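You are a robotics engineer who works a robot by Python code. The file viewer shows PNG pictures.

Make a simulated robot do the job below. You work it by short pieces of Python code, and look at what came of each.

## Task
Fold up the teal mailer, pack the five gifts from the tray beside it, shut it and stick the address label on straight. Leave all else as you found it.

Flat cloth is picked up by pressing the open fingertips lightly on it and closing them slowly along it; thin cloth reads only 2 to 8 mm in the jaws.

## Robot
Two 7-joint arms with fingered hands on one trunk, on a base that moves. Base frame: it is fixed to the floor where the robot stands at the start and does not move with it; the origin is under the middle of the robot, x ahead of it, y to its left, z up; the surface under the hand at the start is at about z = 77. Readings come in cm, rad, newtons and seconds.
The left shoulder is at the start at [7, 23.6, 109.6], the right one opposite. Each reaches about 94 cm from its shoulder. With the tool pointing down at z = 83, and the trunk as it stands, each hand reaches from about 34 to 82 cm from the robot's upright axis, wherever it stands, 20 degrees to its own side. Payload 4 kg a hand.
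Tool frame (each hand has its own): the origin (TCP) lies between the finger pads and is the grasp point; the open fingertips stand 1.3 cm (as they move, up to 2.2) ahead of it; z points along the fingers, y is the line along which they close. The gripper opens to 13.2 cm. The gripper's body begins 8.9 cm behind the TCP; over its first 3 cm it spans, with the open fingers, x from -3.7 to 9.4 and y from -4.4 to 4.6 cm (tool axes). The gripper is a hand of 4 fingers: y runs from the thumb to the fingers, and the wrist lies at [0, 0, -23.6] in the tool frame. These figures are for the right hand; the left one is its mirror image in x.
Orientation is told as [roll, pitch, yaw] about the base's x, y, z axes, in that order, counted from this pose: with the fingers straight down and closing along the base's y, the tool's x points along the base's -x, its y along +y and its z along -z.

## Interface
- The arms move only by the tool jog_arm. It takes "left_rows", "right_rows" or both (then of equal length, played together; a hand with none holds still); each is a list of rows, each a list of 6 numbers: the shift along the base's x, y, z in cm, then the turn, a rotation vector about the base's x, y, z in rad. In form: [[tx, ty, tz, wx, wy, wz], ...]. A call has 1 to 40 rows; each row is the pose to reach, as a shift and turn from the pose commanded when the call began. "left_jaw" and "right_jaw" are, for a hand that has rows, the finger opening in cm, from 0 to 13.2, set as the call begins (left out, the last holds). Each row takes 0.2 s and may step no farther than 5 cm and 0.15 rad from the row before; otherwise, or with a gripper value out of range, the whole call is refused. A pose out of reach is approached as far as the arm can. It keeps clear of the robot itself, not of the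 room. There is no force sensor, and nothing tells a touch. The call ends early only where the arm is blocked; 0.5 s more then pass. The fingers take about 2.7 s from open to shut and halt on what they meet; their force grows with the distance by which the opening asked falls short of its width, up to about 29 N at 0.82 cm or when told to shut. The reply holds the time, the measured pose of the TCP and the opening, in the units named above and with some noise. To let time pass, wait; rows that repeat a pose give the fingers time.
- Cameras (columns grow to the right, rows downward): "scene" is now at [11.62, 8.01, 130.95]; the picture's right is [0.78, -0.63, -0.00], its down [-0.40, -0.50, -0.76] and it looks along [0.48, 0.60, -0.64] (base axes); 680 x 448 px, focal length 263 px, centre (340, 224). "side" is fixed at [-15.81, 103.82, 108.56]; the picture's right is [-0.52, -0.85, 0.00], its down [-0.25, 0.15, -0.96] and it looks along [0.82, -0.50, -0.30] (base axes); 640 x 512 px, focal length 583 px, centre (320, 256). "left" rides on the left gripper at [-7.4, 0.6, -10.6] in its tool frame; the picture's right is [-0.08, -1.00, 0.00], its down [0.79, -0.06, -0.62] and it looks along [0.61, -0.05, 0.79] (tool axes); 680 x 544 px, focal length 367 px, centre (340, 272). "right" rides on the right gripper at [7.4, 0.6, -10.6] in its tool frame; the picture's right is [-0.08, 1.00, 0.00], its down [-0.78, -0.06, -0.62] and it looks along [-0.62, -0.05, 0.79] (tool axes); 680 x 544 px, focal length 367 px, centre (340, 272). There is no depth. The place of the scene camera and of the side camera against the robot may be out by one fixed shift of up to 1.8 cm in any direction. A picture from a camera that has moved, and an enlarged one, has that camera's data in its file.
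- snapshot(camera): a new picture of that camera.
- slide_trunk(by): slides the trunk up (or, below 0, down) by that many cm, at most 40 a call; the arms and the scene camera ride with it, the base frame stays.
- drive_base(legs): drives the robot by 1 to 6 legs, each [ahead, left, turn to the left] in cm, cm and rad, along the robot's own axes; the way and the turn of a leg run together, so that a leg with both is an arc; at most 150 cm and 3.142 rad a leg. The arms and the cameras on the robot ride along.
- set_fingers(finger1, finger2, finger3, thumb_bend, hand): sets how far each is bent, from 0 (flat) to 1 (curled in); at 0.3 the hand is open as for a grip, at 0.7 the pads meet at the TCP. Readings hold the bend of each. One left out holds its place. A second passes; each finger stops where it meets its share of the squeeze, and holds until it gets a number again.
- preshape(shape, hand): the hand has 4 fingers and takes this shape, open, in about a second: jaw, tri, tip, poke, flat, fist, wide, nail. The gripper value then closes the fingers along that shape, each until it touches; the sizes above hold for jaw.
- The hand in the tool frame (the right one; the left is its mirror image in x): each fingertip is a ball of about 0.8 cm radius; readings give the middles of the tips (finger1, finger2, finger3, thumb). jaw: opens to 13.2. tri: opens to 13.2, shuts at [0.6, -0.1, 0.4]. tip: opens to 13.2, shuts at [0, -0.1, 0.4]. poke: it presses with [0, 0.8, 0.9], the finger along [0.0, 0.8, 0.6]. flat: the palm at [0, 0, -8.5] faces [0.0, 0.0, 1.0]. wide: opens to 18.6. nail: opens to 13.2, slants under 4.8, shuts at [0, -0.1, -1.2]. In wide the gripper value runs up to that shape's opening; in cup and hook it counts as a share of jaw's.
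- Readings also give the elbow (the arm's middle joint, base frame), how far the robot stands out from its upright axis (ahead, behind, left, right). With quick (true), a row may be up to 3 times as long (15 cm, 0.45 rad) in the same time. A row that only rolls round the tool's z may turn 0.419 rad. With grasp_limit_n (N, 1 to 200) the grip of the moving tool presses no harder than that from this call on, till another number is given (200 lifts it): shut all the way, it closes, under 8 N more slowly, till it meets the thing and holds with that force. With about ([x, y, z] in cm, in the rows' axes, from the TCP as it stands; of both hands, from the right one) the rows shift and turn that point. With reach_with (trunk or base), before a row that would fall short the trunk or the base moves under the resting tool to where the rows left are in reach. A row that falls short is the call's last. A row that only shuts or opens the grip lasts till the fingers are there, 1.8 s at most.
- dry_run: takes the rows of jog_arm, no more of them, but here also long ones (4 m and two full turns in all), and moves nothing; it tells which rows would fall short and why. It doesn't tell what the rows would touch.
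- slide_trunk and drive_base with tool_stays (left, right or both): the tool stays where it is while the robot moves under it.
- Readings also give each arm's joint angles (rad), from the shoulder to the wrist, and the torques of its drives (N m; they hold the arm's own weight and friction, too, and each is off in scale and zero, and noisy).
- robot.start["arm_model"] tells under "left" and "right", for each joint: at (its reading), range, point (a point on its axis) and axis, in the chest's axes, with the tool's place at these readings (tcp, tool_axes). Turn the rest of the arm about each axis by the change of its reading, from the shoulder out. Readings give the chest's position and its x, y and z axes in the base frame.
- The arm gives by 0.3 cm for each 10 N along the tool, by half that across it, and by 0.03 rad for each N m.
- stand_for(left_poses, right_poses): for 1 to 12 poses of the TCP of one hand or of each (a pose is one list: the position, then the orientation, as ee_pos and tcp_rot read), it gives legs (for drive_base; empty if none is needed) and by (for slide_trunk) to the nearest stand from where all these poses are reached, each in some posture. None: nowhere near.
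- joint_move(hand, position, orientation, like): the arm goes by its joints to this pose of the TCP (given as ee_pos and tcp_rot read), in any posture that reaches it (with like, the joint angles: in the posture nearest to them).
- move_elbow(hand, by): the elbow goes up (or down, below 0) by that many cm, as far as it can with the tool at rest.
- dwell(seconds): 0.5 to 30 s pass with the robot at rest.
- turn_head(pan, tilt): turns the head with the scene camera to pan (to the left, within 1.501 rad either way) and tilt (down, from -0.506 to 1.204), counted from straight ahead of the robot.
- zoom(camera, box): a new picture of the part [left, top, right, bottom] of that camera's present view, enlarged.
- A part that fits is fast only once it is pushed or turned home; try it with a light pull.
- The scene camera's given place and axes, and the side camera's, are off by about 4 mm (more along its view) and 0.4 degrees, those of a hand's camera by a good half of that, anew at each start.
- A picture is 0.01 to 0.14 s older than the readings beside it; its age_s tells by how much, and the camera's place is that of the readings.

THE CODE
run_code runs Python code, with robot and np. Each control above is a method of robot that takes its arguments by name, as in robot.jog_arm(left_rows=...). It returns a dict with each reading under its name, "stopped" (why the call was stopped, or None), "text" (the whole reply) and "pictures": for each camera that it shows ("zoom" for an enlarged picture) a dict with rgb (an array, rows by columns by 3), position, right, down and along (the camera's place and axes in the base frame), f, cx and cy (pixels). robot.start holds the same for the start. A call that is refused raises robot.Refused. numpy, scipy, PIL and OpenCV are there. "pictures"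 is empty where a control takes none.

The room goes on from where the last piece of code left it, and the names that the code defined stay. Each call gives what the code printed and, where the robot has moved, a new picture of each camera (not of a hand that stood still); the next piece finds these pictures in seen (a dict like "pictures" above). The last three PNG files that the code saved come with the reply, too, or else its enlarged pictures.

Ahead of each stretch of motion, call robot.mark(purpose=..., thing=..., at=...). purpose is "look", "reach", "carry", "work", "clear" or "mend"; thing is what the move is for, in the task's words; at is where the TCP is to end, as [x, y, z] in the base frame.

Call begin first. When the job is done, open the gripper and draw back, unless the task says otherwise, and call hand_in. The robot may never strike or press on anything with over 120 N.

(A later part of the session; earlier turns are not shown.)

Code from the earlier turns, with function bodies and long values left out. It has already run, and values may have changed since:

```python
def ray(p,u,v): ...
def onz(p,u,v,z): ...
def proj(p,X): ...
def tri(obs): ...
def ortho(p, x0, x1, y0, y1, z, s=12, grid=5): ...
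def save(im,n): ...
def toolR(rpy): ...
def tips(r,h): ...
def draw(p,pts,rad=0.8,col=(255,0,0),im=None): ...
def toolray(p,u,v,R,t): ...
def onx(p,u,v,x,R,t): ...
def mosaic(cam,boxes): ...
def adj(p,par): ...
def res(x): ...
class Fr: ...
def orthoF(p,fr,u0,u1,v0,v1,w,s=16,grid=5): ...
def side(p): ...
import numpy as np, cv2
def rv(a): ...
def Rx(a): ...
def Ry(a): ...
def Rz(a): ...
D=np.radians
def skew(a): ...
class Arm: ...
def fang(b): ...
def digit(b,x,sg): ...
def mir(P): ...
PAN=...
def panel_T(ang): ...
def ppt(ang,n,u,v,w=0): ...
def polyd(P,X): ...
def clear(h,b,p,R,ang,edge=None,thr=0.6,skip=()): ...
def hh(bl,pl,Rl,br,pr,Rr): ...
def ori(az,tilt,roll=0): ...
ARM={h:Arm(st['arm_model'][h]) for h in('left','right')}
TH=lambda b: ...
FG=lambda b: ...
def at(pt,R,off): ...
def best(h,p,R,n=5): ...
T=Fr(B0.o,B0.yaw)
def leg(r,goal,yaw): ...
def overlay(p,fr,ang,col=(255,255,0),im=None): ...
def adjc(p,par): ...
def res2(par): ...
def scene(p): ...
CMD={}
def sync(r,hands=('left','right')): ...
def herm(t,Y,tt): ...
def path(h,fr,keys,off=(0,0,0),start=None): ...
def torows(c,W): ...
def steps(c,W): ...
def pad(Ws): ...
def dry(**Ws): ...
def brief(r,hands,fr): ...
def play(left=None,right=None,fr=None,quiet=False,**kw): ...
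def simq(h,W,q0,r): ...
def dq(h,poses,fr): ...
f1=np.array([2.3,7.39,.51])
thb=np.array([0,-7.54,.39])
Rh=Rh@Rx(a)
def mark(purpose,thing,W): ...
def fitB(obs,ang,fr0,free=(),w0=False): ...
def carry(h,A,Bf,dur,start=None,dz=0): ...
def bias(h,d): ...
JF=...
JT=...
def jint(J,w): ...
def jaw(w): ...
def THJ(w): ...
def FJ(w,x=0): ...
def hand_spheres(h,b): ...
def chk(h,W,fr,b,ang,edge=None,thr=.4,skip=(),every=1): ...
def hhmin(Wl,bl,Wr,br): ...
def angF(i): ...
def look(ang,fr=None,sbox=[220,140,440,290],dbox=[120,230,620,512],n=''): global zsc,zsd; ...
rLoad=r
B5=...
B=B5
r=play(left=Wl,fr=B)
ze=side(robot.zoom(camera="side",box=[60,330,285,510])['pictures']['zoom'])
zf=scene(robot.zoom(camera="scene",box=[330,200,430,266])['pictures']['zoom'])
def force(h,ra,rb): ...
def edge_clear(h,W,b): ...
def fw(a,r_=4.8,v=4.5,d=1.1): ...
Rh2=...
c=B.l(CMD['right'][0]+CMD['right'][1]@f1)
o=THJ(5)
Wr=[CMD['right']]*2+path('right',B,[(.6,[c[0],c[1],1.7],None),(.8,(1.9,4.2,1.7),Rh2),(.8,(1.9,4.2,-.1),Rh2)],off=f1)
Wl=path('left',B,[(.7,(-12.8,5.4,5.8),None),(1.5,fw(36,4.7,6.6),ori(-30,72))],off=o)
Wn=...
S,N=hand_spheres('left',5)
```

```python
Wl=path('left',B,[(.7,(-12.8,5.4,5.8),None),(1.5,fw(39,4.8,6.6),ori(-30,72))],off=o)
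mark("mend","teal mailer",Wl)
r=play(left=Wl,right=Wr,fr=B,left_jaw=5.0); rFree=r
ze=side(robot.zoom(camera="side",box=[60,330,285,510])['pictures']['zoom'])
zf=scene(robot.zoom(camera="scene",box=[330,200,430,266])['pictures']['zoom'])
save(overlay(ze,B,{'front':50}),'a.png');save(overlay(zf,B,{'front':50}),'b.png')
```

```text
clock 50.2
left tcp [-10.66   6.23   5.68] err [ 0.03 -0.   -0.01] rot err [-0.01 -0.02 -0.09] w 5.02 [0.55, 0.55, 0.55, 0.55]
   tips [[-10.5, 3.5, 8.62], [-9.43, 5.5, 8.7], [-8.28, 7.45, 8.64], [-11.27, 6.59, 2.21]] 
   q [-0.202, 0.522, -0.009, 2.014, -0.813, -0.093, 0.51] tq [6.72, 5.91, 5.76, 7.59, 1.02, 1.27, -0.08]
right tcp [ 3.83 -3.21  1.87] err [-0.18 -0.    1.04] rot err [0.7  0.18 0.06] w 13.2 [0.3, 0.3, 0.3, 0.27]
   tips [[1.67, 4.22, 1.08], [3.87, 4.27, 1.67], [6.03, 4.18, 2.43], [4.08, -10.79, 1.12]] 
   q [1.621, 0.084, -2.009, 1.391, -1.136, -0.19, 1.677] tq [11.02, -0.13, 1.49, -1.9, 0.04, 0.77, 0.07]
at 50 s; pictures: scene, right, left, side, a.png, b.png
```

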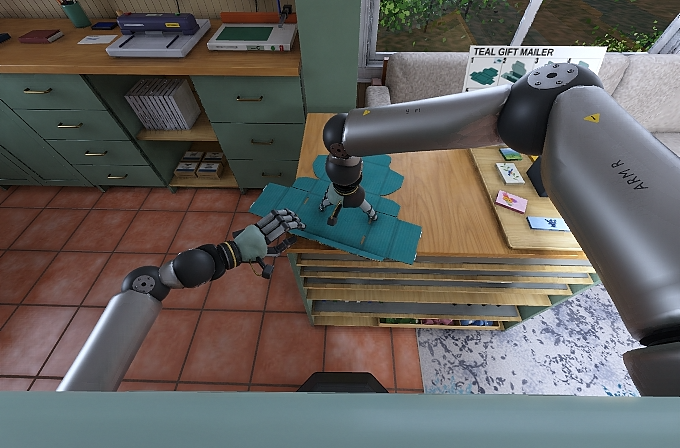

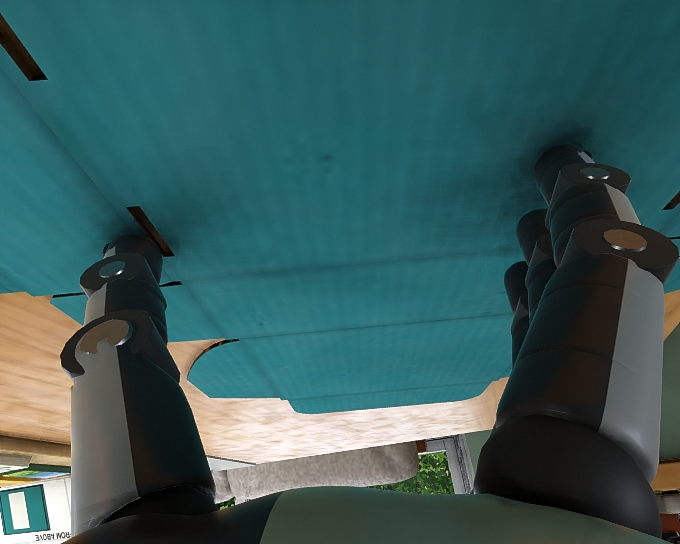

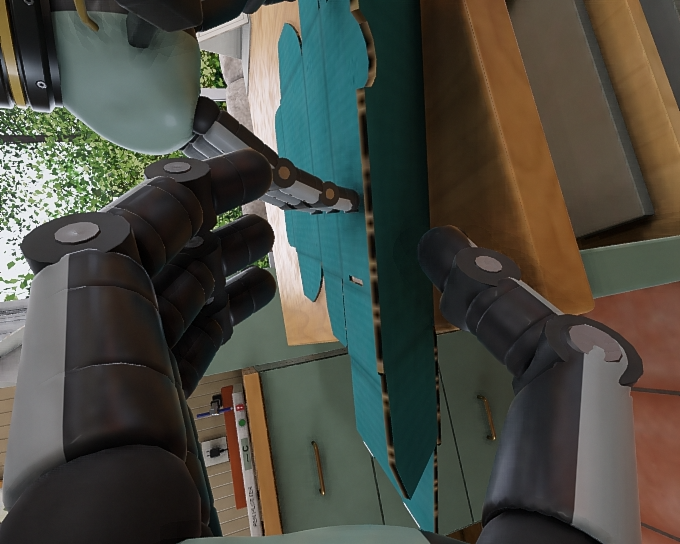

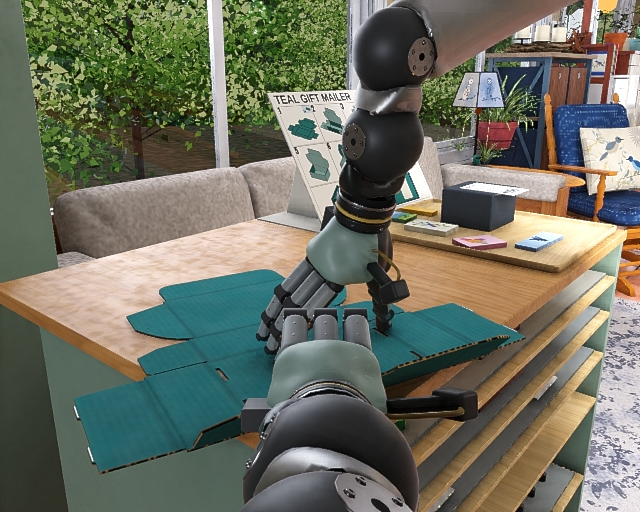

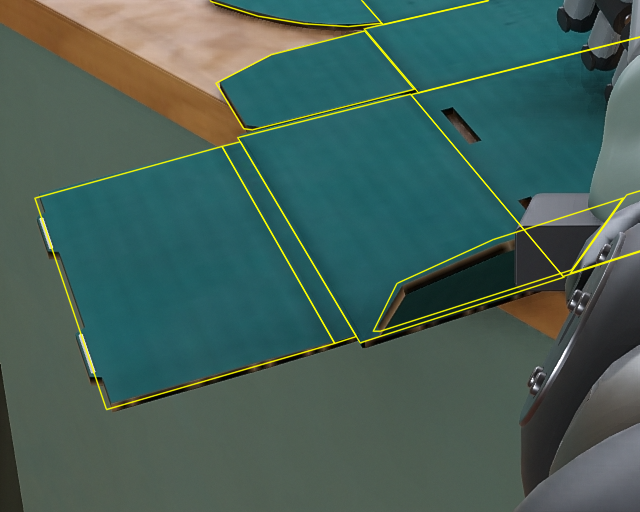

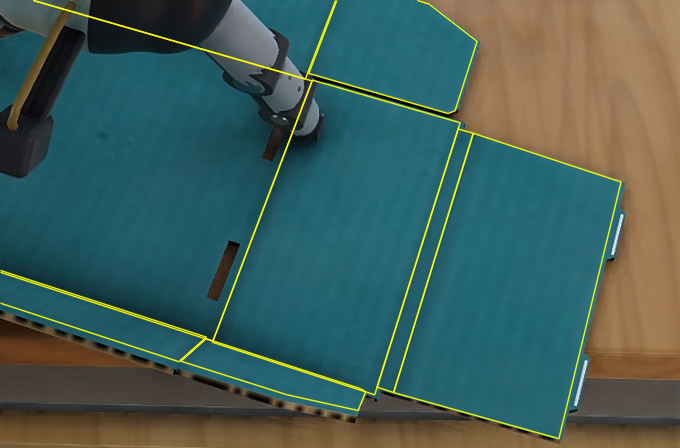

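```python
Wl=path('left',B,[(.42,fw(a,4.7,6.6),ori(-30,np.interp(a,[50,140],[72,66]))) for a in (50,65,80,95,109,122)],off=o)
mark("work","teal mailer",Wl)
r=play(left=Wl,fr=B); print(force('left',r,rFree)); brief(r,['right'],B)
ze=side(robot.zoom(camera="side",box=[60,330,285,510])['pictures']['zoom'])
zf=scene(robot.zoom(camera="scene",box=[330,200,430,266])['pictures']['zoom'])
save(overlay(ze,B,{'front':122}),'a.png');save(overlay(zf,B,{'front':122}),'b.png')
```

```text
clock 53.3
left tcp [-4.51  6.09  8.04] err [-0.04 -0.    0.02] rot err [ 0.05 -0.04 -0.09] w 4.79 [0.55, 0.55, 0.55, 0.56]
   tips [[-4.14, 3.24, 10.84], [-3.07, 5.23, 10.92], [-1.92, 7.19, 10.87], [-5.26, 6.63, 5.01]] 
   q [0.058, 0.515, -0.12, 1.948, -0.895, -0.255, 0.649] tq [11.24, 4.38, 6.31, 7.0, 1.86, 1.02, -0.21]
[12.88 -1.17 -0.75]
right tcp [ 3.86 -3.24  1.69] err [-0.15 -0.03  0.86] rot err [ 0.54  0.06 -0.45] w 13.09 [0.29, 0.3, 0.3, 0.31]
   tips [[1.76, 4.29, 0.88], [3.96, 4.24, 1.47], [6.12, 4.13, 2.23], [3.95, -10.78, 1.06]] 
   q [1.621, 0.079, -2.009, 1.386, -1.141, -0.192, 1.684] tq [10.98, -0.59, 2.26, -1.17, 0.15, 1.11, -0.19]
at 53 s; pictures: scene, left, side, a.png, b.png
```

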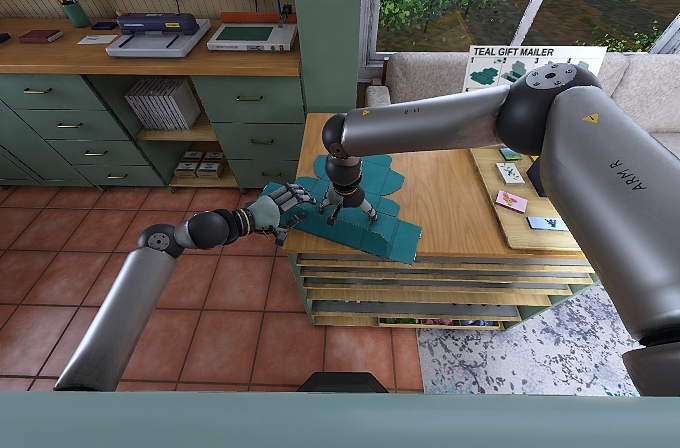

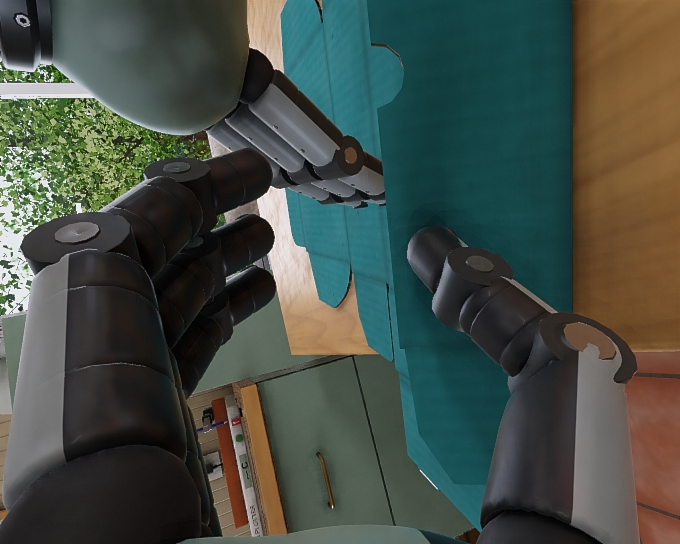

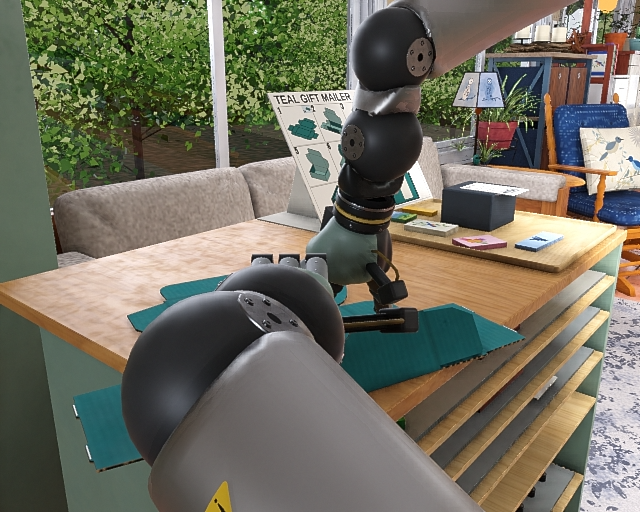

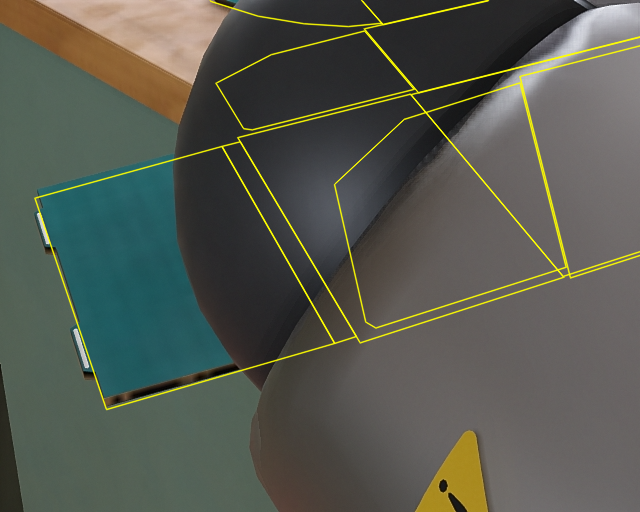

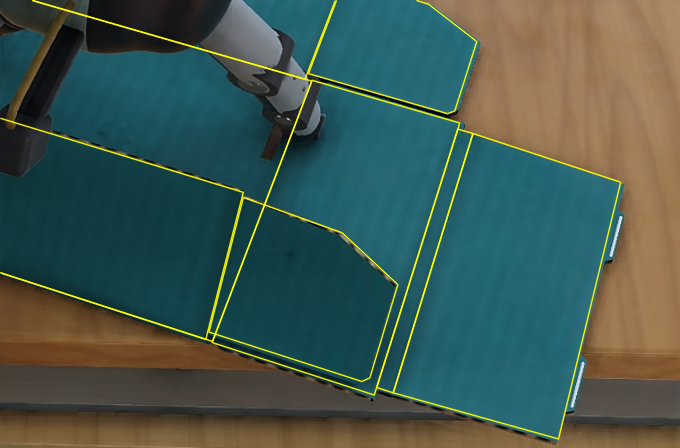

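```python
B=Fr(B.w([.15,0,0]),B.yaw-D(.3))
Wl=path('left',B,[(.5,fw(135,4.8,6.8),ori(-30,67)),(.5,fw(147,4.8,6.8),ori(-30,66))],off=o)
print(hhmin(Wl,5,[CMD['right']],13.2))
mark("work","teal mailer",Wl)
r=play(left=Wl,fr=B); rA=r
zf1_=scene(robot.zoom(camera="scene",box=[330,200,430,266])['pictures']['zoom'])
r=robot.dwell(seconds=1.5); print(r['left_joint torques'],r['left_bend'],r['left_width'])
Wl=path('left',B,[(.35,fw(125,4.9,6.8),None),(.35,fw(100,5,6.8),None),(.35,fw(75,5.2,7),None),(.6,(-12.5,9,4.5),ori(-30,75))],off=o)
mark("clear","teal mailer",Wl)
r=play(left=Wl,fr=B)
ze=side(robot.zoom(camera="side",box=[60,330,285,510])['pictures']['zoom'])
zf=scene(robot.zoom(camera="scene",box=[330,200,430,266])['pictures']['zoom'])
save(overlay(zf1_,B,{'front':147}),'a.png');save(overlay(zf,B,{'front':72}),'b.png');save(overlay(ze,B,{'front':72}),'c.png')
```

```text
((1.7, 'palm', 'f1T'), 4)
clock 54.8
left tcp [-2.85  6.34  7.28] err [-0.3   0.08  0.31] rot err [0.01 0.25 0.1 ] w 4.92 [0.55, 0.55, 0.55, 0.55]
   tips [[-2.4, 3.46, 10.04], [-1.34, 5.46, 10.12], [-0.19, 7.42, 10.06], [-3.85, 6.9, 4.27]] 
   q [0.127, 0.497, -0.161, 1.878, -0.908, -0.279, 0.641] tq [11.92, 4.07, 5.34, 5.46, 2.07, -0.06, -0.23]
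[10.43, 4.26, 5.0, 4.49, 1.58, -0.63, -0.21] [0.55, 0.55, 0.55, 0.55] 5.0
clock 58.6
left tcp [-11.95   8.69   7.78] err [ 0.07 -0.04 -0.13] rot err [-0.03 -0.05 -0.13] w 5.1 [0.55, 0.55, 0.55, 0.54]
   tips [[-11.92, 6.04, 10.79], [-10.86, 8.03, 10.87], [-9.7, 9.98, 10.81], [-12.57, 8.98, 4.28]] 
   q [-0.234, 0.572, 0.068, 2.025, -0.824, 0.019, 0.545] tq [6.16, 6.15, 6.18, 7.19, 1.21, 1.31, -0.06]
at 59 s; pictures: scene, left, side, a.png, b.png, c.png
```

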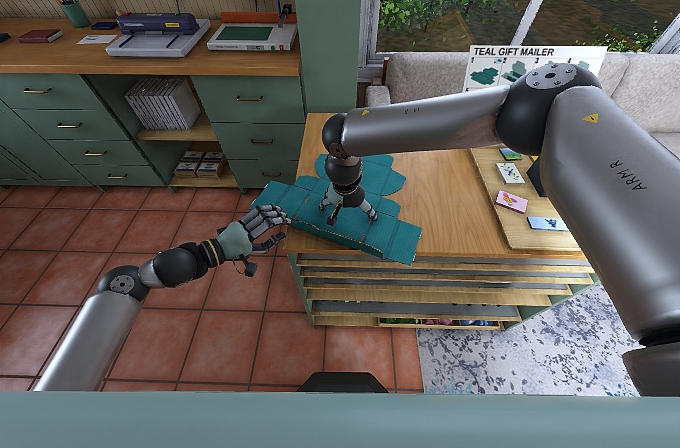

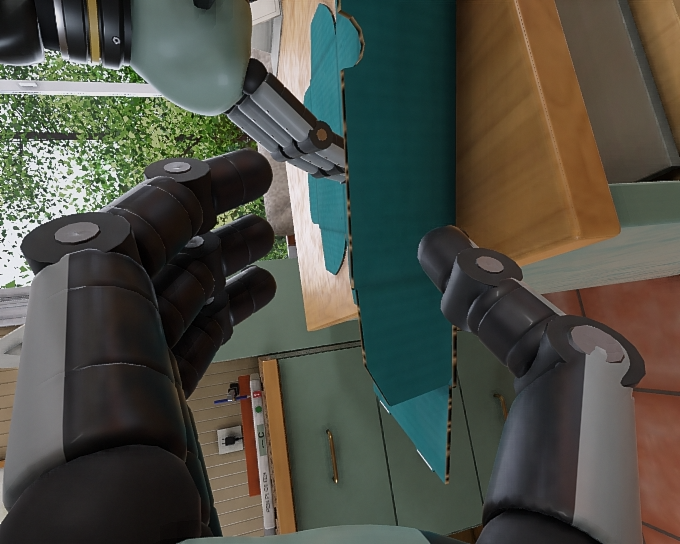

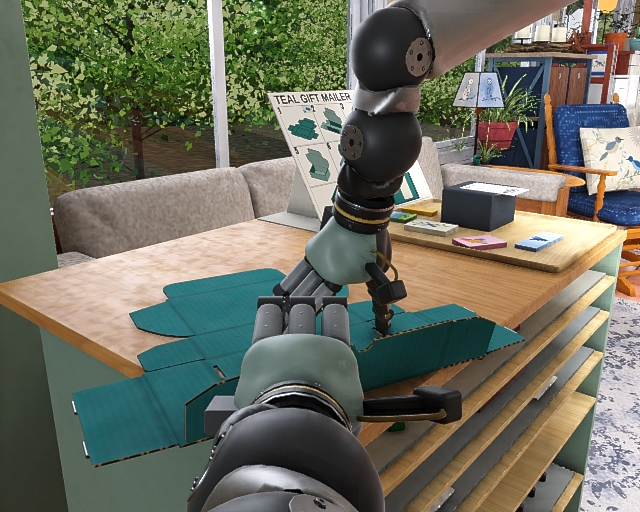

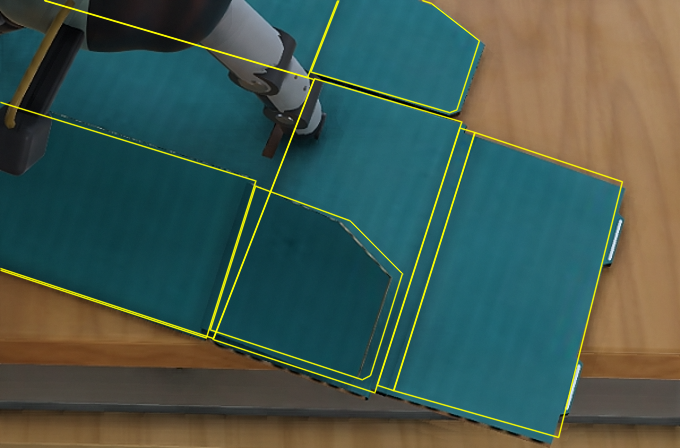

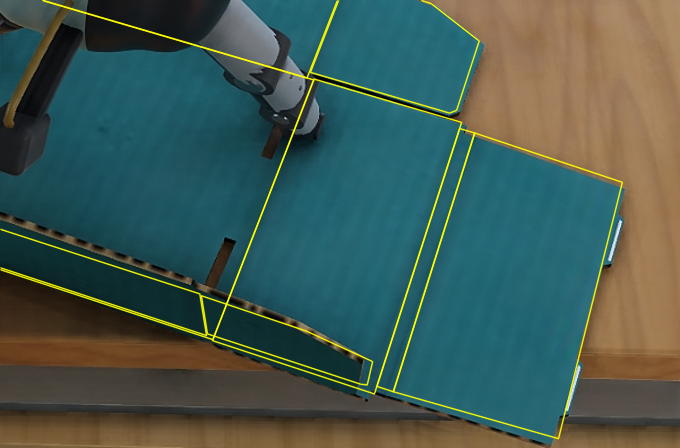

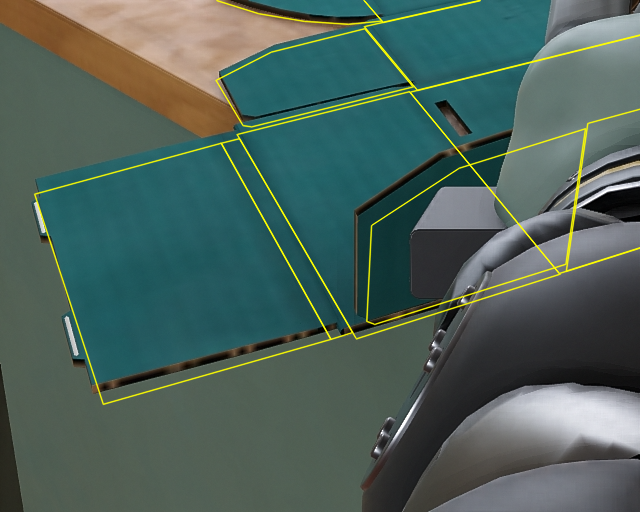

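```python
lc=seen['left']
common=[(ze,94,386,'iL',(-6.3,24.25,.15)),(ze,36,180,'iL',(6.3,24.25,.15)),(zf,552,442,'iR',(-6.3,-24.25,.15)),(zf,624,189,'iR',(6.3,-24.25,.15)),(ze,453,118,'base',(3.62,10.15,.15))]
B7,A7=fitB(common+[(ze,356,211,'eFL',(-11.6,16.95,0)),(ze,446,153,'eFL',(-12.95,14.45,0)),(zf,362,359,'eFR',(-11.6,-16.95,0)),(zf,192,281,'front',(-13.35,-10.5,0)),(lc,340,12,'front',(-13.35,-1.1,0)),(lc,342,70,'front',(-13.35,1.1,0))],{'front':78},B,free=('front','eFL','eFR'))
fitB(common+[(zf1_,391,278,'eFR',(-11.6,-16.95,0)),(zf1_,343,223,'eFR',(-12.95,-14.45,0)),(zf1_,250,180,'front',(-13.35,-10.5,0))],{'front':140},B,free=('front','eFR'))
B=B7
print(T.l(B.w([[22,15.3,0],[-6.5,-20,0],[0,24.25,0],[-2.3,21.4,0]])))
```

```text
fit [-16.33   8.13   0.  ] -21.48 {'front': 74.1, 'eFL': 0.7, 'eFR': -0.1} res [0.11 0.06 0.02 0.06 0.03 0.08 0.19 0.13 0.23 0.24 0.22]
fit [-16.37   8.11   0.  ] -21.46 {'front': 137.9, 'eFR': -12.3} res [0.08 0.03 0.04 0.03 0.03 0.06 0.05 0.07]
[[  9.75  14.31   0.  ]
 [-29.7   -8.1    0.  ]
 [ -7.45  30.69   0.  ]
 [-10.63  28.88   0.  ]]
at 59 s; pictures: none, as the robot has not moved
```

```python
BS=Fr(T.w([-20,8.6,0]),T.yaw)
THO=np.array([(-3.1,-9.3),(-6.7,-5.5),(-8.9,-3.1),(-10.3,-1.3)])
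def H3b(w): return [jint(JF,w)]*3+[THO]
best_=[]
for az in(0,10,20,30):
  for tl in(45,50,55,60,65):
    for w in(1,2.5,4):
      for u in(-4,-3,-2,-1):
        R=ori(az,tl);p=at((u,-.5,1.05),R,FJ(w))
        c=clear('right',H3b(w),p,R,{'front':74,'back':143},(-6.9,12.3),thr=9,skip=('base',))
        m1=min(c[k][1] for k in('front','eFR','eFL') if k in c);m2=min(c[k][1] for k in('back','lid','tuck','dR','dL') if k in c)
        best_.append((min(m1,m2),az,tl,w,u,c['front'],c['lid'],c.get('tuck'),c['table']))
best_.sort(key=lambda a:-a[0])
for az in(0,10,20,30):
    for b_ in [b for b in best_ if b[1]==az][:3]: print(b_)
for az,tl in[(10,55),(20,55),(30,55),(20,60)]:
  for sh in(0,7):
    R=ori(az,tl);p=at((-3-sh,-.5,1.05),R,FJ(2.5))
    print(az,tl,sh,dq('right',[(p+[0,0,10],ori(55,30)),(p+[0,0,8],R),(p,R)],BS))
```

```text
(0.58, 0, 45, 2.5, -3, ('f1p', 0.58), ('palm', 0.95), ('palm', 0.65), ('f1T', 0.25))
(0.53, 0, 45, 1, -4, ('f1p', 0.62), ('palm', 0.85), ('palm', 0.53), ('f1T', 0.25))
(0.48, 0, 50, 1, -3, ('f2p', 0.48), ('f2m', 1.11), ('palm', 1.08), ('f1T', 0.25))
(0.36, 10, 45, 2.5, -3, ('f1p', 0.4), ('palm', 0.68), ('palm', 0.36), ('f1T', 0.25))
(0.32, 10, 50, 1, -3, ('f1p', 0.32), ('f3m', 0.85), ('palm', 0.78), ('f1T', 0.25))
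(0.31, 10, 45, 4, -2, ('f1p', 0.31), ('f3m', 0.51), ('palm', 0.46), ('f1T', 0.25))
(0.26, 20, 50, 1, -3, ('f1p', 0.26), ('palm', 0.47), ('palm', 0.33), ('f1T', 0.25))
(-0.02, 20, 45, 4, -2, ('palm', -0.02), ('palm', 0.01), ('palm', 0.01), ('f1T', 0.25))
(-0.08, 20, 55, 1, -2, ('palm', -0.08), ('f3m', 0.38), ('palm', 0.86), ('f1T', 0.25))
(-0.16, 30, 45, 4, -3, ('f1p', -0.16), ('palm', 0.0), ('palm', 0.0), ('f1T', 0.25))
(-0.22, 30, 50, 2.5, -3, ('f1p', -0.22), ('palm', 0.41), ('palm', 0.41), ('f1T', 0.25))
(-0.23, 30, 45, 2.5, -4, ('f1p', -0.23), ('palm', 0.06), ('palm', -0.07), ('f1T', 0.25))
10 55 0 right hand would fall short: row 2 (row 2: joint 5, 7 at its end (1 is at the shoulder); short by 0.3 cm and 0.157 rad; another posture of the arm reaches the last pose; with reach_with the robot looks for a place from which the rows are in reach)
10 55 7 right hand would fall short: row 2, 3 (row 2: joint 5, 7 at its end (1 is at the shoulder); short by 0.8 cm and 0.419 rad; another posture of the arm reaches the last pose; with reach_with the robot looks for a place from which the rows are in reach)
20 55 0 every row is in reach
20 55 7 right hand would fall short: row 2 (row 2: joint 5, 7 at its end (1 is at the shoulder); short by 0.4 cm and 0.192 rad; another posture of the arm reaches the last pose; with reach_with the robot looks for a place from which the rows are in reach)
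30 55 0 every row is in reach
30 55 7 every row is in reach
20 60 0 every row is in reach
20 60 7 every row is in reach
at 59 s; pictures: scene, side
```

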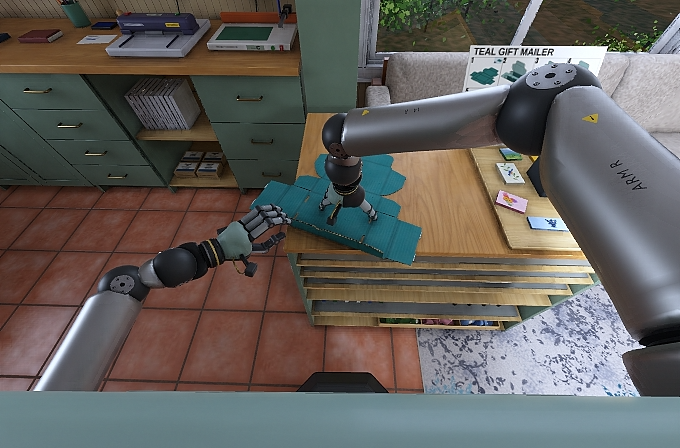

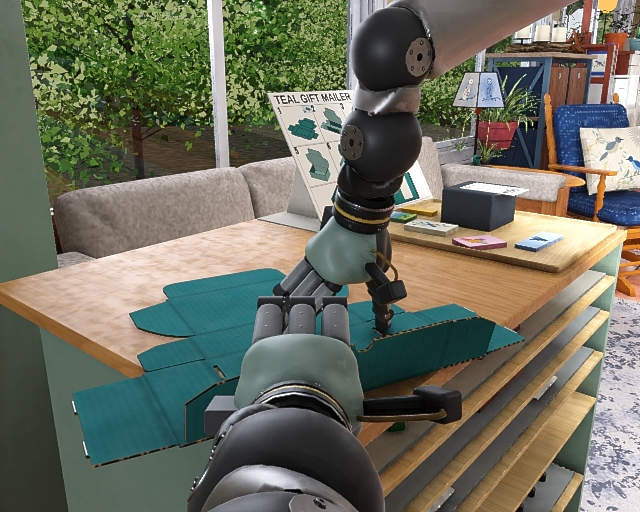

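```python
FO=np.array([(3,-9.3),(6.4,-5.3),(8.4,-2.7),(9.6,-.65)])
def H4b(w): return [FO]*3+[jint(JT,w)]
best_=[]
for az in(0,10,20,30):
  for tl in(40,45,50,55,60):
    for w in(1,2.5,4):
      for u in(-4,-3,-2,-1):
        R=ori(az,tl,180);p=at((u,-.5,1.05),R,THJ(w))
        c=clear('right',H4b(w),p,R,{'front':74,'back':140},(-6.9,12.3),thr=9,skip=('base',))
        m1=min(c[k][1] for k in('front','eFR','eFL') if k in c);m2=min(c[k][1] for k in('back','lid','tuck','dR','dL') if k in c)
        best_.append((min(m1,m2+.7),az,tl,w,u,c['front'],c['lid'],c.get('tuck'),c['table']))
best_.sort(key=lambda a:-a[0])
for az in(0,10,20,30):
    for b_ in [b for b in best_ if b[1]==az][:3]: print(b_)
for az,tl in[(0,50),(10,50),(20,50),(10,45)]:
  for sh in(0,7):
    R=ori(az,tl,180);p=at((-3-sh,-.5,1.05),R,THJ(2.5))
    print(az,tl,sh,dq('right',[(p+[0,0,12],Ry(-D(25))@ori(130,0)),(p+[0,0,8],R),(p,R)],BS))
o13=THJ(13.2)
for sh in(0,7):
    P=[(at((-2.3,25,0),ori(-46,90),0*o13),ori(-46,90))]
    for p,R in[((21.5,18.5,-2.4),ori(-50,80)),((21.5,13.4,-2.4),ori(-50,80)),((17,10,9),ori(-70,75)),((11,11,13),ori(-85,70)),((9,9,8),ori(-90,55,90)),((8,4,5.3),ori(-90,40,90)),((3.6,2,4.3),ori(-90,30,90))]: P.append((at(p,R,o13),R))
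    P+=[((0,15,4),ori(0,0)),((0,8,4),ori(0,0)),((0,23,-3),ori(-90,80)),((0,10.5,4),ori(-90,0))]
    print(sh,dq('left',[(np.array(p)-[sh,0,0],R) for p,R in P],BS))
print(ori(-90,55,90))
```

```text
(1.19, 0, 40, 1, -4, ('thp', 1.59), ('thm', 0.49), ('palm', 0.71), ('thT', 0.25))
(1.02, 0, 40, 2.5, -4, ('thp', 1.02), ('thm', 0.85), ('palm', 1.46), ('thT', 0.25))
(1.01, 0, 45, 1, -4, ('thp', 1.01), ('thm', 0.87), ('palm', 1.83), ('thT', 0.25))
(1.1099999999999999, 10, 40, 1, -4, ('thp', 1.62), ('thm', 0.49), ('palm', 0.41), ('thT', 0.25))
(1.05, 10, 40, 2.5, -4, ('thp', 1.05), ('thm', 0.84), ('palm', 1.16), ('thT', 0.25))
(1.03, 10, 45, 1, -4, ('thp', 1.03), ('thm', 0.86), ('palm', 1.53), ('thT', 0.25))
(0.6799999999999999, 20, 40, 1, -4, ('cam', 0.7), ('palm', 0.2), ('palm', -0.02), ('thT', 0.25))
(0.64, 20, 40, 2.5, -4, ('cam', 0.64), ('thm', 0.82), ('palm', 0.71), ('thT', 0.25))
(0.58, 20, 40, 4, -4, ('thp', 0.58), ('thm', 1.17), ('palm', 1.44), ('thT', 0.25))
(0.16, 30, 40, 2.5, -4, ('cam', 0.52), ('palm', 0.16), ('palm', 0.13), ('thT', 0.25))
(0.13, 30, 40, 1, -4, ('palm', 0.64), ('palm', -0.54), ('palm', -0.57), ('thT', 0.25))
(-0.04, 30, 40, 2.5, -3, ('palm', -0.04), ('palm', -0.51), ('palm', -0.45), ('thT', 0.25))
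0 50 0 every row is in reach
0 50 7 right hand would fall short: row 2, 3 (row 2: the arm would meet the robot's body; short by 1.1 cm and 0.262 rad; another posture of the arm reaches the last pose; with reach_with the robot looks for a place from which the rows are in reach)
10 50 0 every row is in reach
10 50 7 right hand would fall short: row 2, 3 (row 2: the arm would meet the robot's body; short by 0.5 cm and 0.14 rad; another posture of the arm reaches the last pose; with reach_with the robot looks for a place from which the rows are in reach)
20 50 0 every row is in reach
20 50 7 every row is in reach
10 45 0 every row is in reach
10 45 7 every row is in reach
0 every row is in reach
7 every row is in reach
[[ 0.   -1.    0.  ]
 [-0.57 -0.   -0.82]
 [ 0.82  0.   -0.57]]
at 59 s; pictures: scene, side
```

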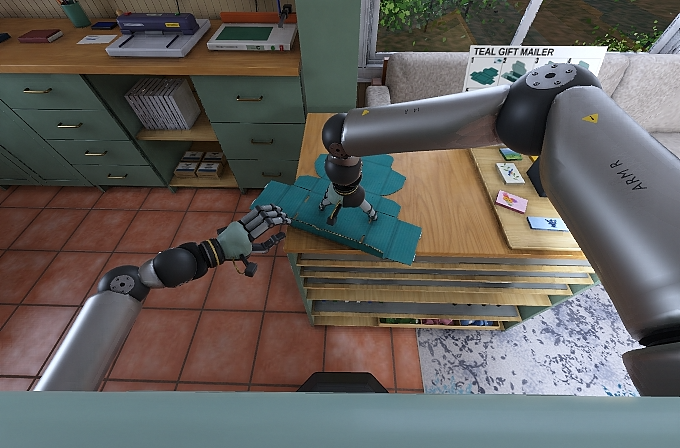

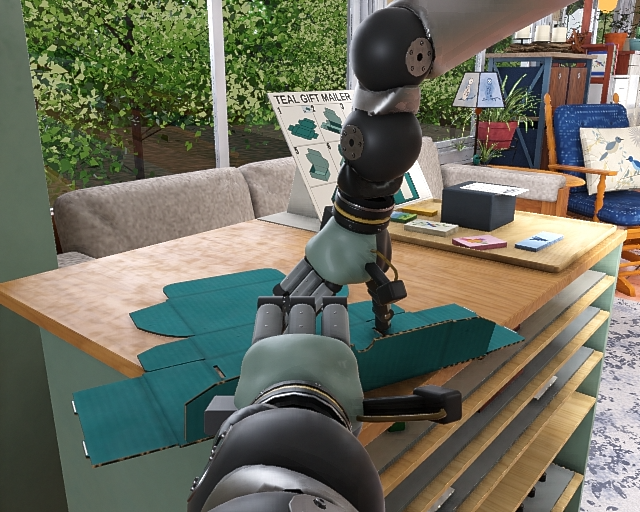

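```python
BS=Fr(T.w([-19,8.0,0]),T.yaw+D(30))
print(T.l(BS.w([[13.4,9.2,0],[6.9,10.8,0],[-6.9,10.8,0],[-6.9,-10.8,0],[-15,0,0]])))
def dqw(h,W,n=38):
    k=int(np.ceil(len(W)/n)); idx=list(range(len(W)-1,-1,-k))[::-1]; rows=torows(CMD[h],W)
    return robot.dry_run(**{h+'_rows':[rows[i] for i in idx]})['text'].split('\n')[0],k
def bw(a,r_=6.2,v=9.2,d=1.0): return ppt({'back':a},'back',6.9+r_,v,-d)
for azb in(-50,-65,-80):
    Rg=ori(azb,90); gp=np.array([-1.5,21.4,.3]); zg=Rg[:,2]
    W1=path('left',B,[(1.0,(-14,20,6),ori(-42,82)),(1.0,gp-zg*8+[-2,0,.5],Rg),(1.0,gp-zg*.45,Rg)])
    W2=carry('left',B,BS,4.0,start=W1[-1])
    W3=path('left',BS,[(1.0,gp-zg*7,Rg),(1.5,(12,30,-1),ori(-85,80,-60)),(1.5,at(bw(0,6.2,13,2.6),ori(-90,72,-108),o13),ori(-90,72,-108))],start=W2[-1])
    W4=path('left',BS,[(.8,bw(0,6.2,9.2,2.4),None),(.5,bw(0),None),(.8,bw(30),ori(-90,70,-100)),(.8,bw(60,6.2,8.5),ori(-90,62,-92)),(.8,bw(90,6,5),ori(-90,50,-90)),(.7,bw(115,5.8,2),ori(-90,42,-90)),(.7,bw(140,5.6,1),ori(-90,35,-90))],off=o13,start=W3[-1])
    W5=path('left',BS,[(1,(8,14,12),ori(-90,35,-90)),(1,(0,24,10),ori(0,0)),(1,(0,15,4),None),(1,(0,8,4),None)],start=W4[-1])
    print(azb,[len(w) for w in(W1,W2,W3,W4,W5)],dqw('left',W1+W2+W3+W4+W5))
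RH=ori(8,42,180);oH=THJ(2.5)
Wr=path('right',BS,[(1,B.l(CMD['right'][0]+CMD['right'][1]@oH)*0+BS.l(CMD['right'][0]+CMD['right'][1]@oH)+[0,0,10],None),(3,(-2,0,13),Ry(-D(25))@ori(150,0)),(1.5,(-3.5,0,9),RH),(1,(-3.5,0,.3),RH)],off=oH)
print(dqw('right',Wr))
```

```text
[[-12.    22.67   0.  ]
 [-18.42  20.8    0.  ]
 [-30.38  13.9    0.  ]
 [-19.58  -4.8    0.  ]
 [-31.99   0.5    0.  ]]
-50 [15, 20, 20, 26, 20] ('left hand would fall short: row 30, 31, 32, 33, 34 (row 30: joint 5, 7 at its end (1 is at the shoulder); short by 2.2 cm and 0.087 rad; another posture of the arm reaches the last pose; with reach_with the robot looks for a place from which the rows are in reach)', 3)
-65 [15, 20, 20, 26, 20] ('left hand would fall short: row 4, 5, 6, 30, 31, 32, 33, 34 (row 4: the arm is stretched; short by 4.6 cm and 0.105 rad; another posture of the arm reaches the last pose; with reach_with the robot looks for a place from which the rows are in reach)', 3)
-80 [15, 20, 20, 26, 20] ('left hand would fall short: row 3, 4, 5, 6, 7, 8, 30, 31, 32, 33, 34 (row 3: the arm is stretched; short by 1.8 cm and 0.105 rad; another posture of the arm reaches the last pose; with reach_with the robot looks for a place from which the rows are in reach)', 3)
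('every row is in reach', 1)
at 59 s; pictures: scene, side
```

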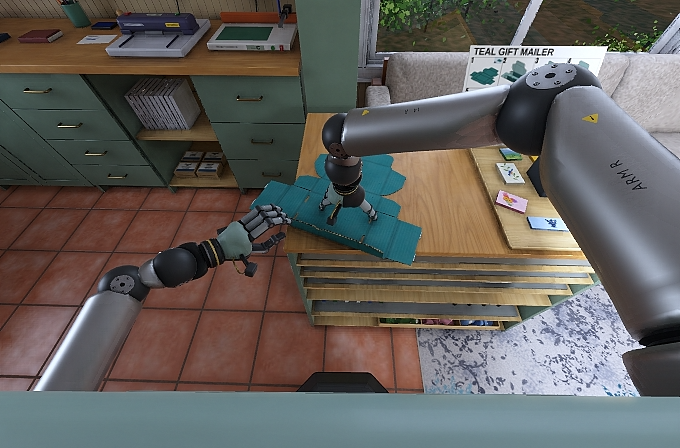

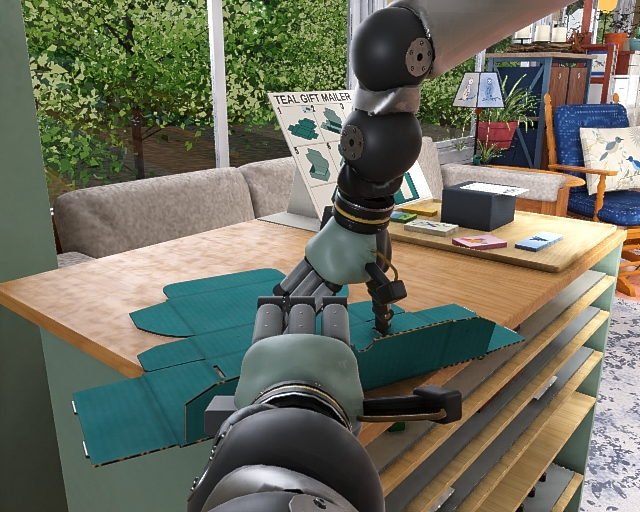

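```python
Rg=ori(-50,90); gp=np.array([-1.5,21.4,.3]); zg=Rg[:,2]
W1=path('left',B,[(1.0,(-14,20,6),ori(-42,82)),(1.0,gp-zg*8+[-2,0,.5],Rg),(1.0,gp-zg*.45,Rg)])
W2=carry('left',B,BS,4.0,start=W1[-1])
def need(h,b,pose,fr,name,group,ang,lo=0,hi=170):
    "smallest angle of crease name at which the hand is on the outer side of the group's panels"
    S,N=hand_spheres(h,b);X=fr.l(S[:,:3]@pose[1].T+pose[0]);last=None
    for a in np.arange(hi,lo-1,-1.):
        Tt=panel_T({**ang,name:a})
        for n in group:
            Rp,t=Tt[n];Y=(X-t)@Rp;d=polyd(PAN[n][3],Y)-S[:,3]-.15
            if d.min()<0: i=d.argmin();return a+1,n,N[i],Y[i,:2].round(1).tolist()
    return None
F3=FJ(13.2,2.3);F1=FJ(13.2,-2.3)   # left hand: finger3 is +x, finger1 (camera side) is -x
def bkey(a,r_,v,tl,ro,fing,d=1.0):
    R=ori(-90,tl,ro); return at(bw(a,r_,v,d),R,fing)+R@FJ(13.2),R
W3=path('left',BS,[(1.0,gp-zg*7+Rg@FJ(13.2),Rg),(1.6,(8,30,0),ori(-75,82,55)),(1.6,*bkey(0,6.2,14,76,108,F3,2.6))],off=FJ(13.2),start=W2[-1])
K4=[(.8,*bkey(0,6.1,9.3,76,108,F3,2.4)),(.5,*bkey(0,6.1,9.3,76,108,F3)),(.6,*bkey(20,6.1,9.2,74,104,F3)),(.6,*bkey(40,6.2,9,72,100,F3)),(.6,*bkey(60,6.6,8.2,66,95,F3)),(.6,*bkey(80,7.4,6,56,90,F3)),(.6,*bkey(100,5.2,5.5,46,90,F1)),(.6,*bkey(120,5.7,3.5,38,90,F1)),(.7,*bkey(140,5.7,2.5,32,90,F1))]
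W4=path('left',BS,K4,off=FJ(13.2),start=W3[-1])
W5=path('left',BS,[(1,(14,16,12),ori(-90,35,90)),(1,(0,24,10),ori(180,0)),(1,(0,15,4),None),(1,(0,8,4),None)],start=W4[-1])
print([len(w) for w in(W1,W2,W3,W4,W5)],dqw('left',W1+W2+W3+W4+W5))
print(edge_clear('left',W3+W4,13.2),edge_clear('left',W1+W2,4))
for i,w in enumerate(W4):
    nd=need('left',13.2,w,BS,'back',('back','lid','eBL','dL','tuck'),{})
    print(i,nd,clear('left',13.2,BS.l(w[0]),BS.R.T@w[1],{'front':74,'back':nd[0] if nd else 0},(-99,-99),thr=1,skip=('back','lid','eBL','dL','tuck')))
chk('left',W3,BS,lambda i:min(13.2,1+i),{'front':74},(-99,-99),thr=.8)
chk('left',W1,B,4.5,{'front':74},(-99,-99),thr=.8)
```

```text
[15, 20, 21, 28, 20] ('every row is in reach', 3)
(0.84, 'f3T', 28) (4.01, 'thd', 0)
0 None {}
1 None {}
2 (np.float64(3.0), 'tuck', 'thT', [28.0, 9.6]) {}
3 (np.float64(3.0), 'tuck', 'thd', [27.9, 9.5]) {}
4 (np.float64(5.0), 'tuck', 'thd', [27.9, 9.5]) {}
5 (np.float64(6.0), 'eBL', 'f3d', [13.3, 11.6]) {}
6 (np.float64(12.0), 'eBL', 'f3d', [13.2, 11.6]) {}
7 (np.float64(19.0), 'eBL', 'f3d', [13.3, 11.6]) {}
8 (np.float64(25.0), 'eBL', 'f3d', [13.4, 11.5]) {}
9 (np.float64(30.0), 'eBL', 'f3d', [13.6, 11.5]) {}
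10 (np.float64(36.0), 'eBL', 'f3d', [13.7, 11.4]) {}
11 (np.float64(43.0), 'dL', 'f3d', [13.7, 11.3]) {}
12 (np.float64(49.0), 'dL', 'f3d', [13.9, 11.2]) {}
13 (np.float64(55.0), 'dL', 'f3d', [14.1, 11.0]) {}
14 (np.float64(61.0), 'dL', 'f3d', [14.3, 10.6]) {}
15 (np.float64(67.0), 'lid', 'f3d', [14.7, 10.1]) {}
16 (np.float64(73.0), 'lid', 'f3d', [15.1, 9.3]) {}
17 (np.float64(79.0), 'lid', 'f3d', [15.5, 8.4]) {}
18 (np.float64(84.0), 'lid', 'f3d', [15.9, 7.4]) {}
19 (np.float64(89.0), 'back', 'f2T', [13.3, 5.6]) {}
20 (np.float64(96.0), 'back', 'f1T', [12.0, 6.0]) {}
21 (np.float64(104.0), 'back', 'f1T', [12.2, 5.1]) {}
22 (np.float64(111.0), 'back', 'f1T', [12.3, 4.4]) {}
23 (np.float64(117.0), 'back', 'f1T', [12.5, 3.7]) {}
24 (np.float64(123.0), 'back', 'f1T', [12.7, 3.3]) {}
25 (np.float64(130.0), 'back', 'f1T', [12.7, 2.9]) {}
26 (np.float64(137.0), 'back', 'f1T', [12.6, 2.6]) {}
27 (np.float64(140.0), 'back', 'f1T', [12.6, 2.5]) {}
left 0 {'iL': ('thT', 0.31)}
at 59 s; pictures: scene, side
```

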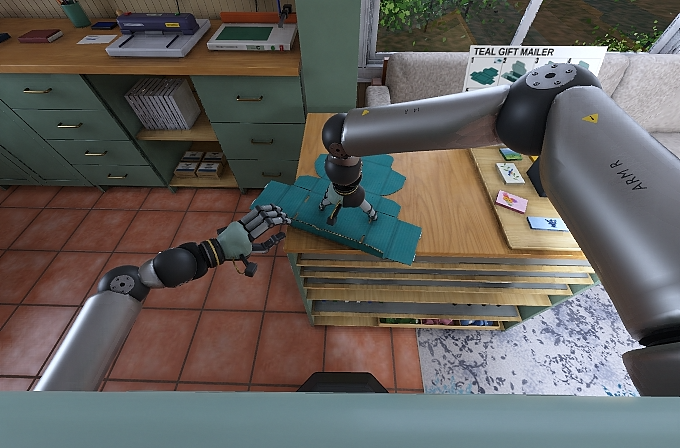

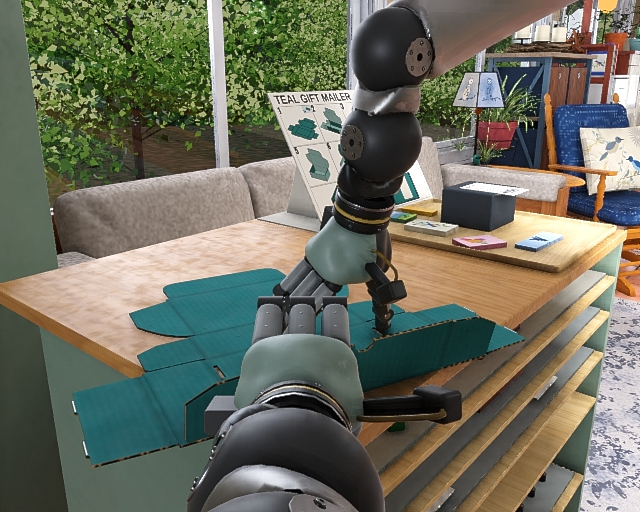

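```python
cR=B.l(CMD['right'][0])
Wr=path('right',B,[(1.2,cR+[1,0,9],None),(1.8,cR+[2,-2,13],Ry(-D(20))@ori(140,0))])
print(dry(left=W1,right=Wr)['text'][:30],hhmin(W1,4,Wr,13.2))
chk('right',Wr[3:],B,13.2,{'front':74},thr=.8)
mark("reach","teal mailer",W1)
r=play(left=W1,right=Wr,fr=B,left_jaw=4.0)
look({'front':74},dbox=[20,230,520,512])
```

```text
15 rows {'left': (np.float64(3.09), 0.069), 'right': (np.float64(2.08), 0.141)}
every row is in reach
left fingertips at the last pose, as now bent (base frame): [[30.5, 94.2, 80.5], [32.4, 95.6, 80.5], [34.2, 97.0, 80.5], [32.2, 95.8, 73.7]]
right fingertips at the last pose, as now bent (base frame): [[31.7, 72.1, 88.1], [33.1, 73.8, 88.6], [34.6, 75.5, 89.1], [43.4, 63.7, 92.7]]
every row is in reach
left fin ((8.7, 'cam', 'f1T'), 0)
clock 62.4
left tcp [-1.24 21.88  0.03] err [ 0.55  0.13 -0.27] rot err [-0.07 -0.21 -0.12] w 3.96 [0.58, 0.58, 0.58, 0.58]
   tips [[-2.72, 19.97, 2.82], [-1.01, 21.49, 2.86], [0.84, 23.0, 2.75], [-1.01, 21.65, -2.96]] 
   q [0.874, 0.515, -1.332, 0.37, -0.332, 1.468, 0.625] tq [18.43, 5.33, 5.28, 2.27, 0.57, 1.16, -0.09]
right tcp [ 5.54 -5.22 13.85] err [-0.06 -0.09  0.02] rot err [ 0.07  0.15 -0.06] w 13.12 [0.3, 0.3, 0.3, 0.3]
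   tips [[-0.95, -2.23, 10.96], [0.33, -0.46, 11.37], [1.75, 1.24, 11.96], [11.04, -10.12, 15.48]] 
   q [1.913, 0.106, -2.033, 1.513, -1.237, 0.019, 0.909] tq [19.36, 2.05, 6.03, -4.82, -0.49, -0.06, 0.1]
at 62 s; pictures: scene, right, left, side, a.png, b.png
```

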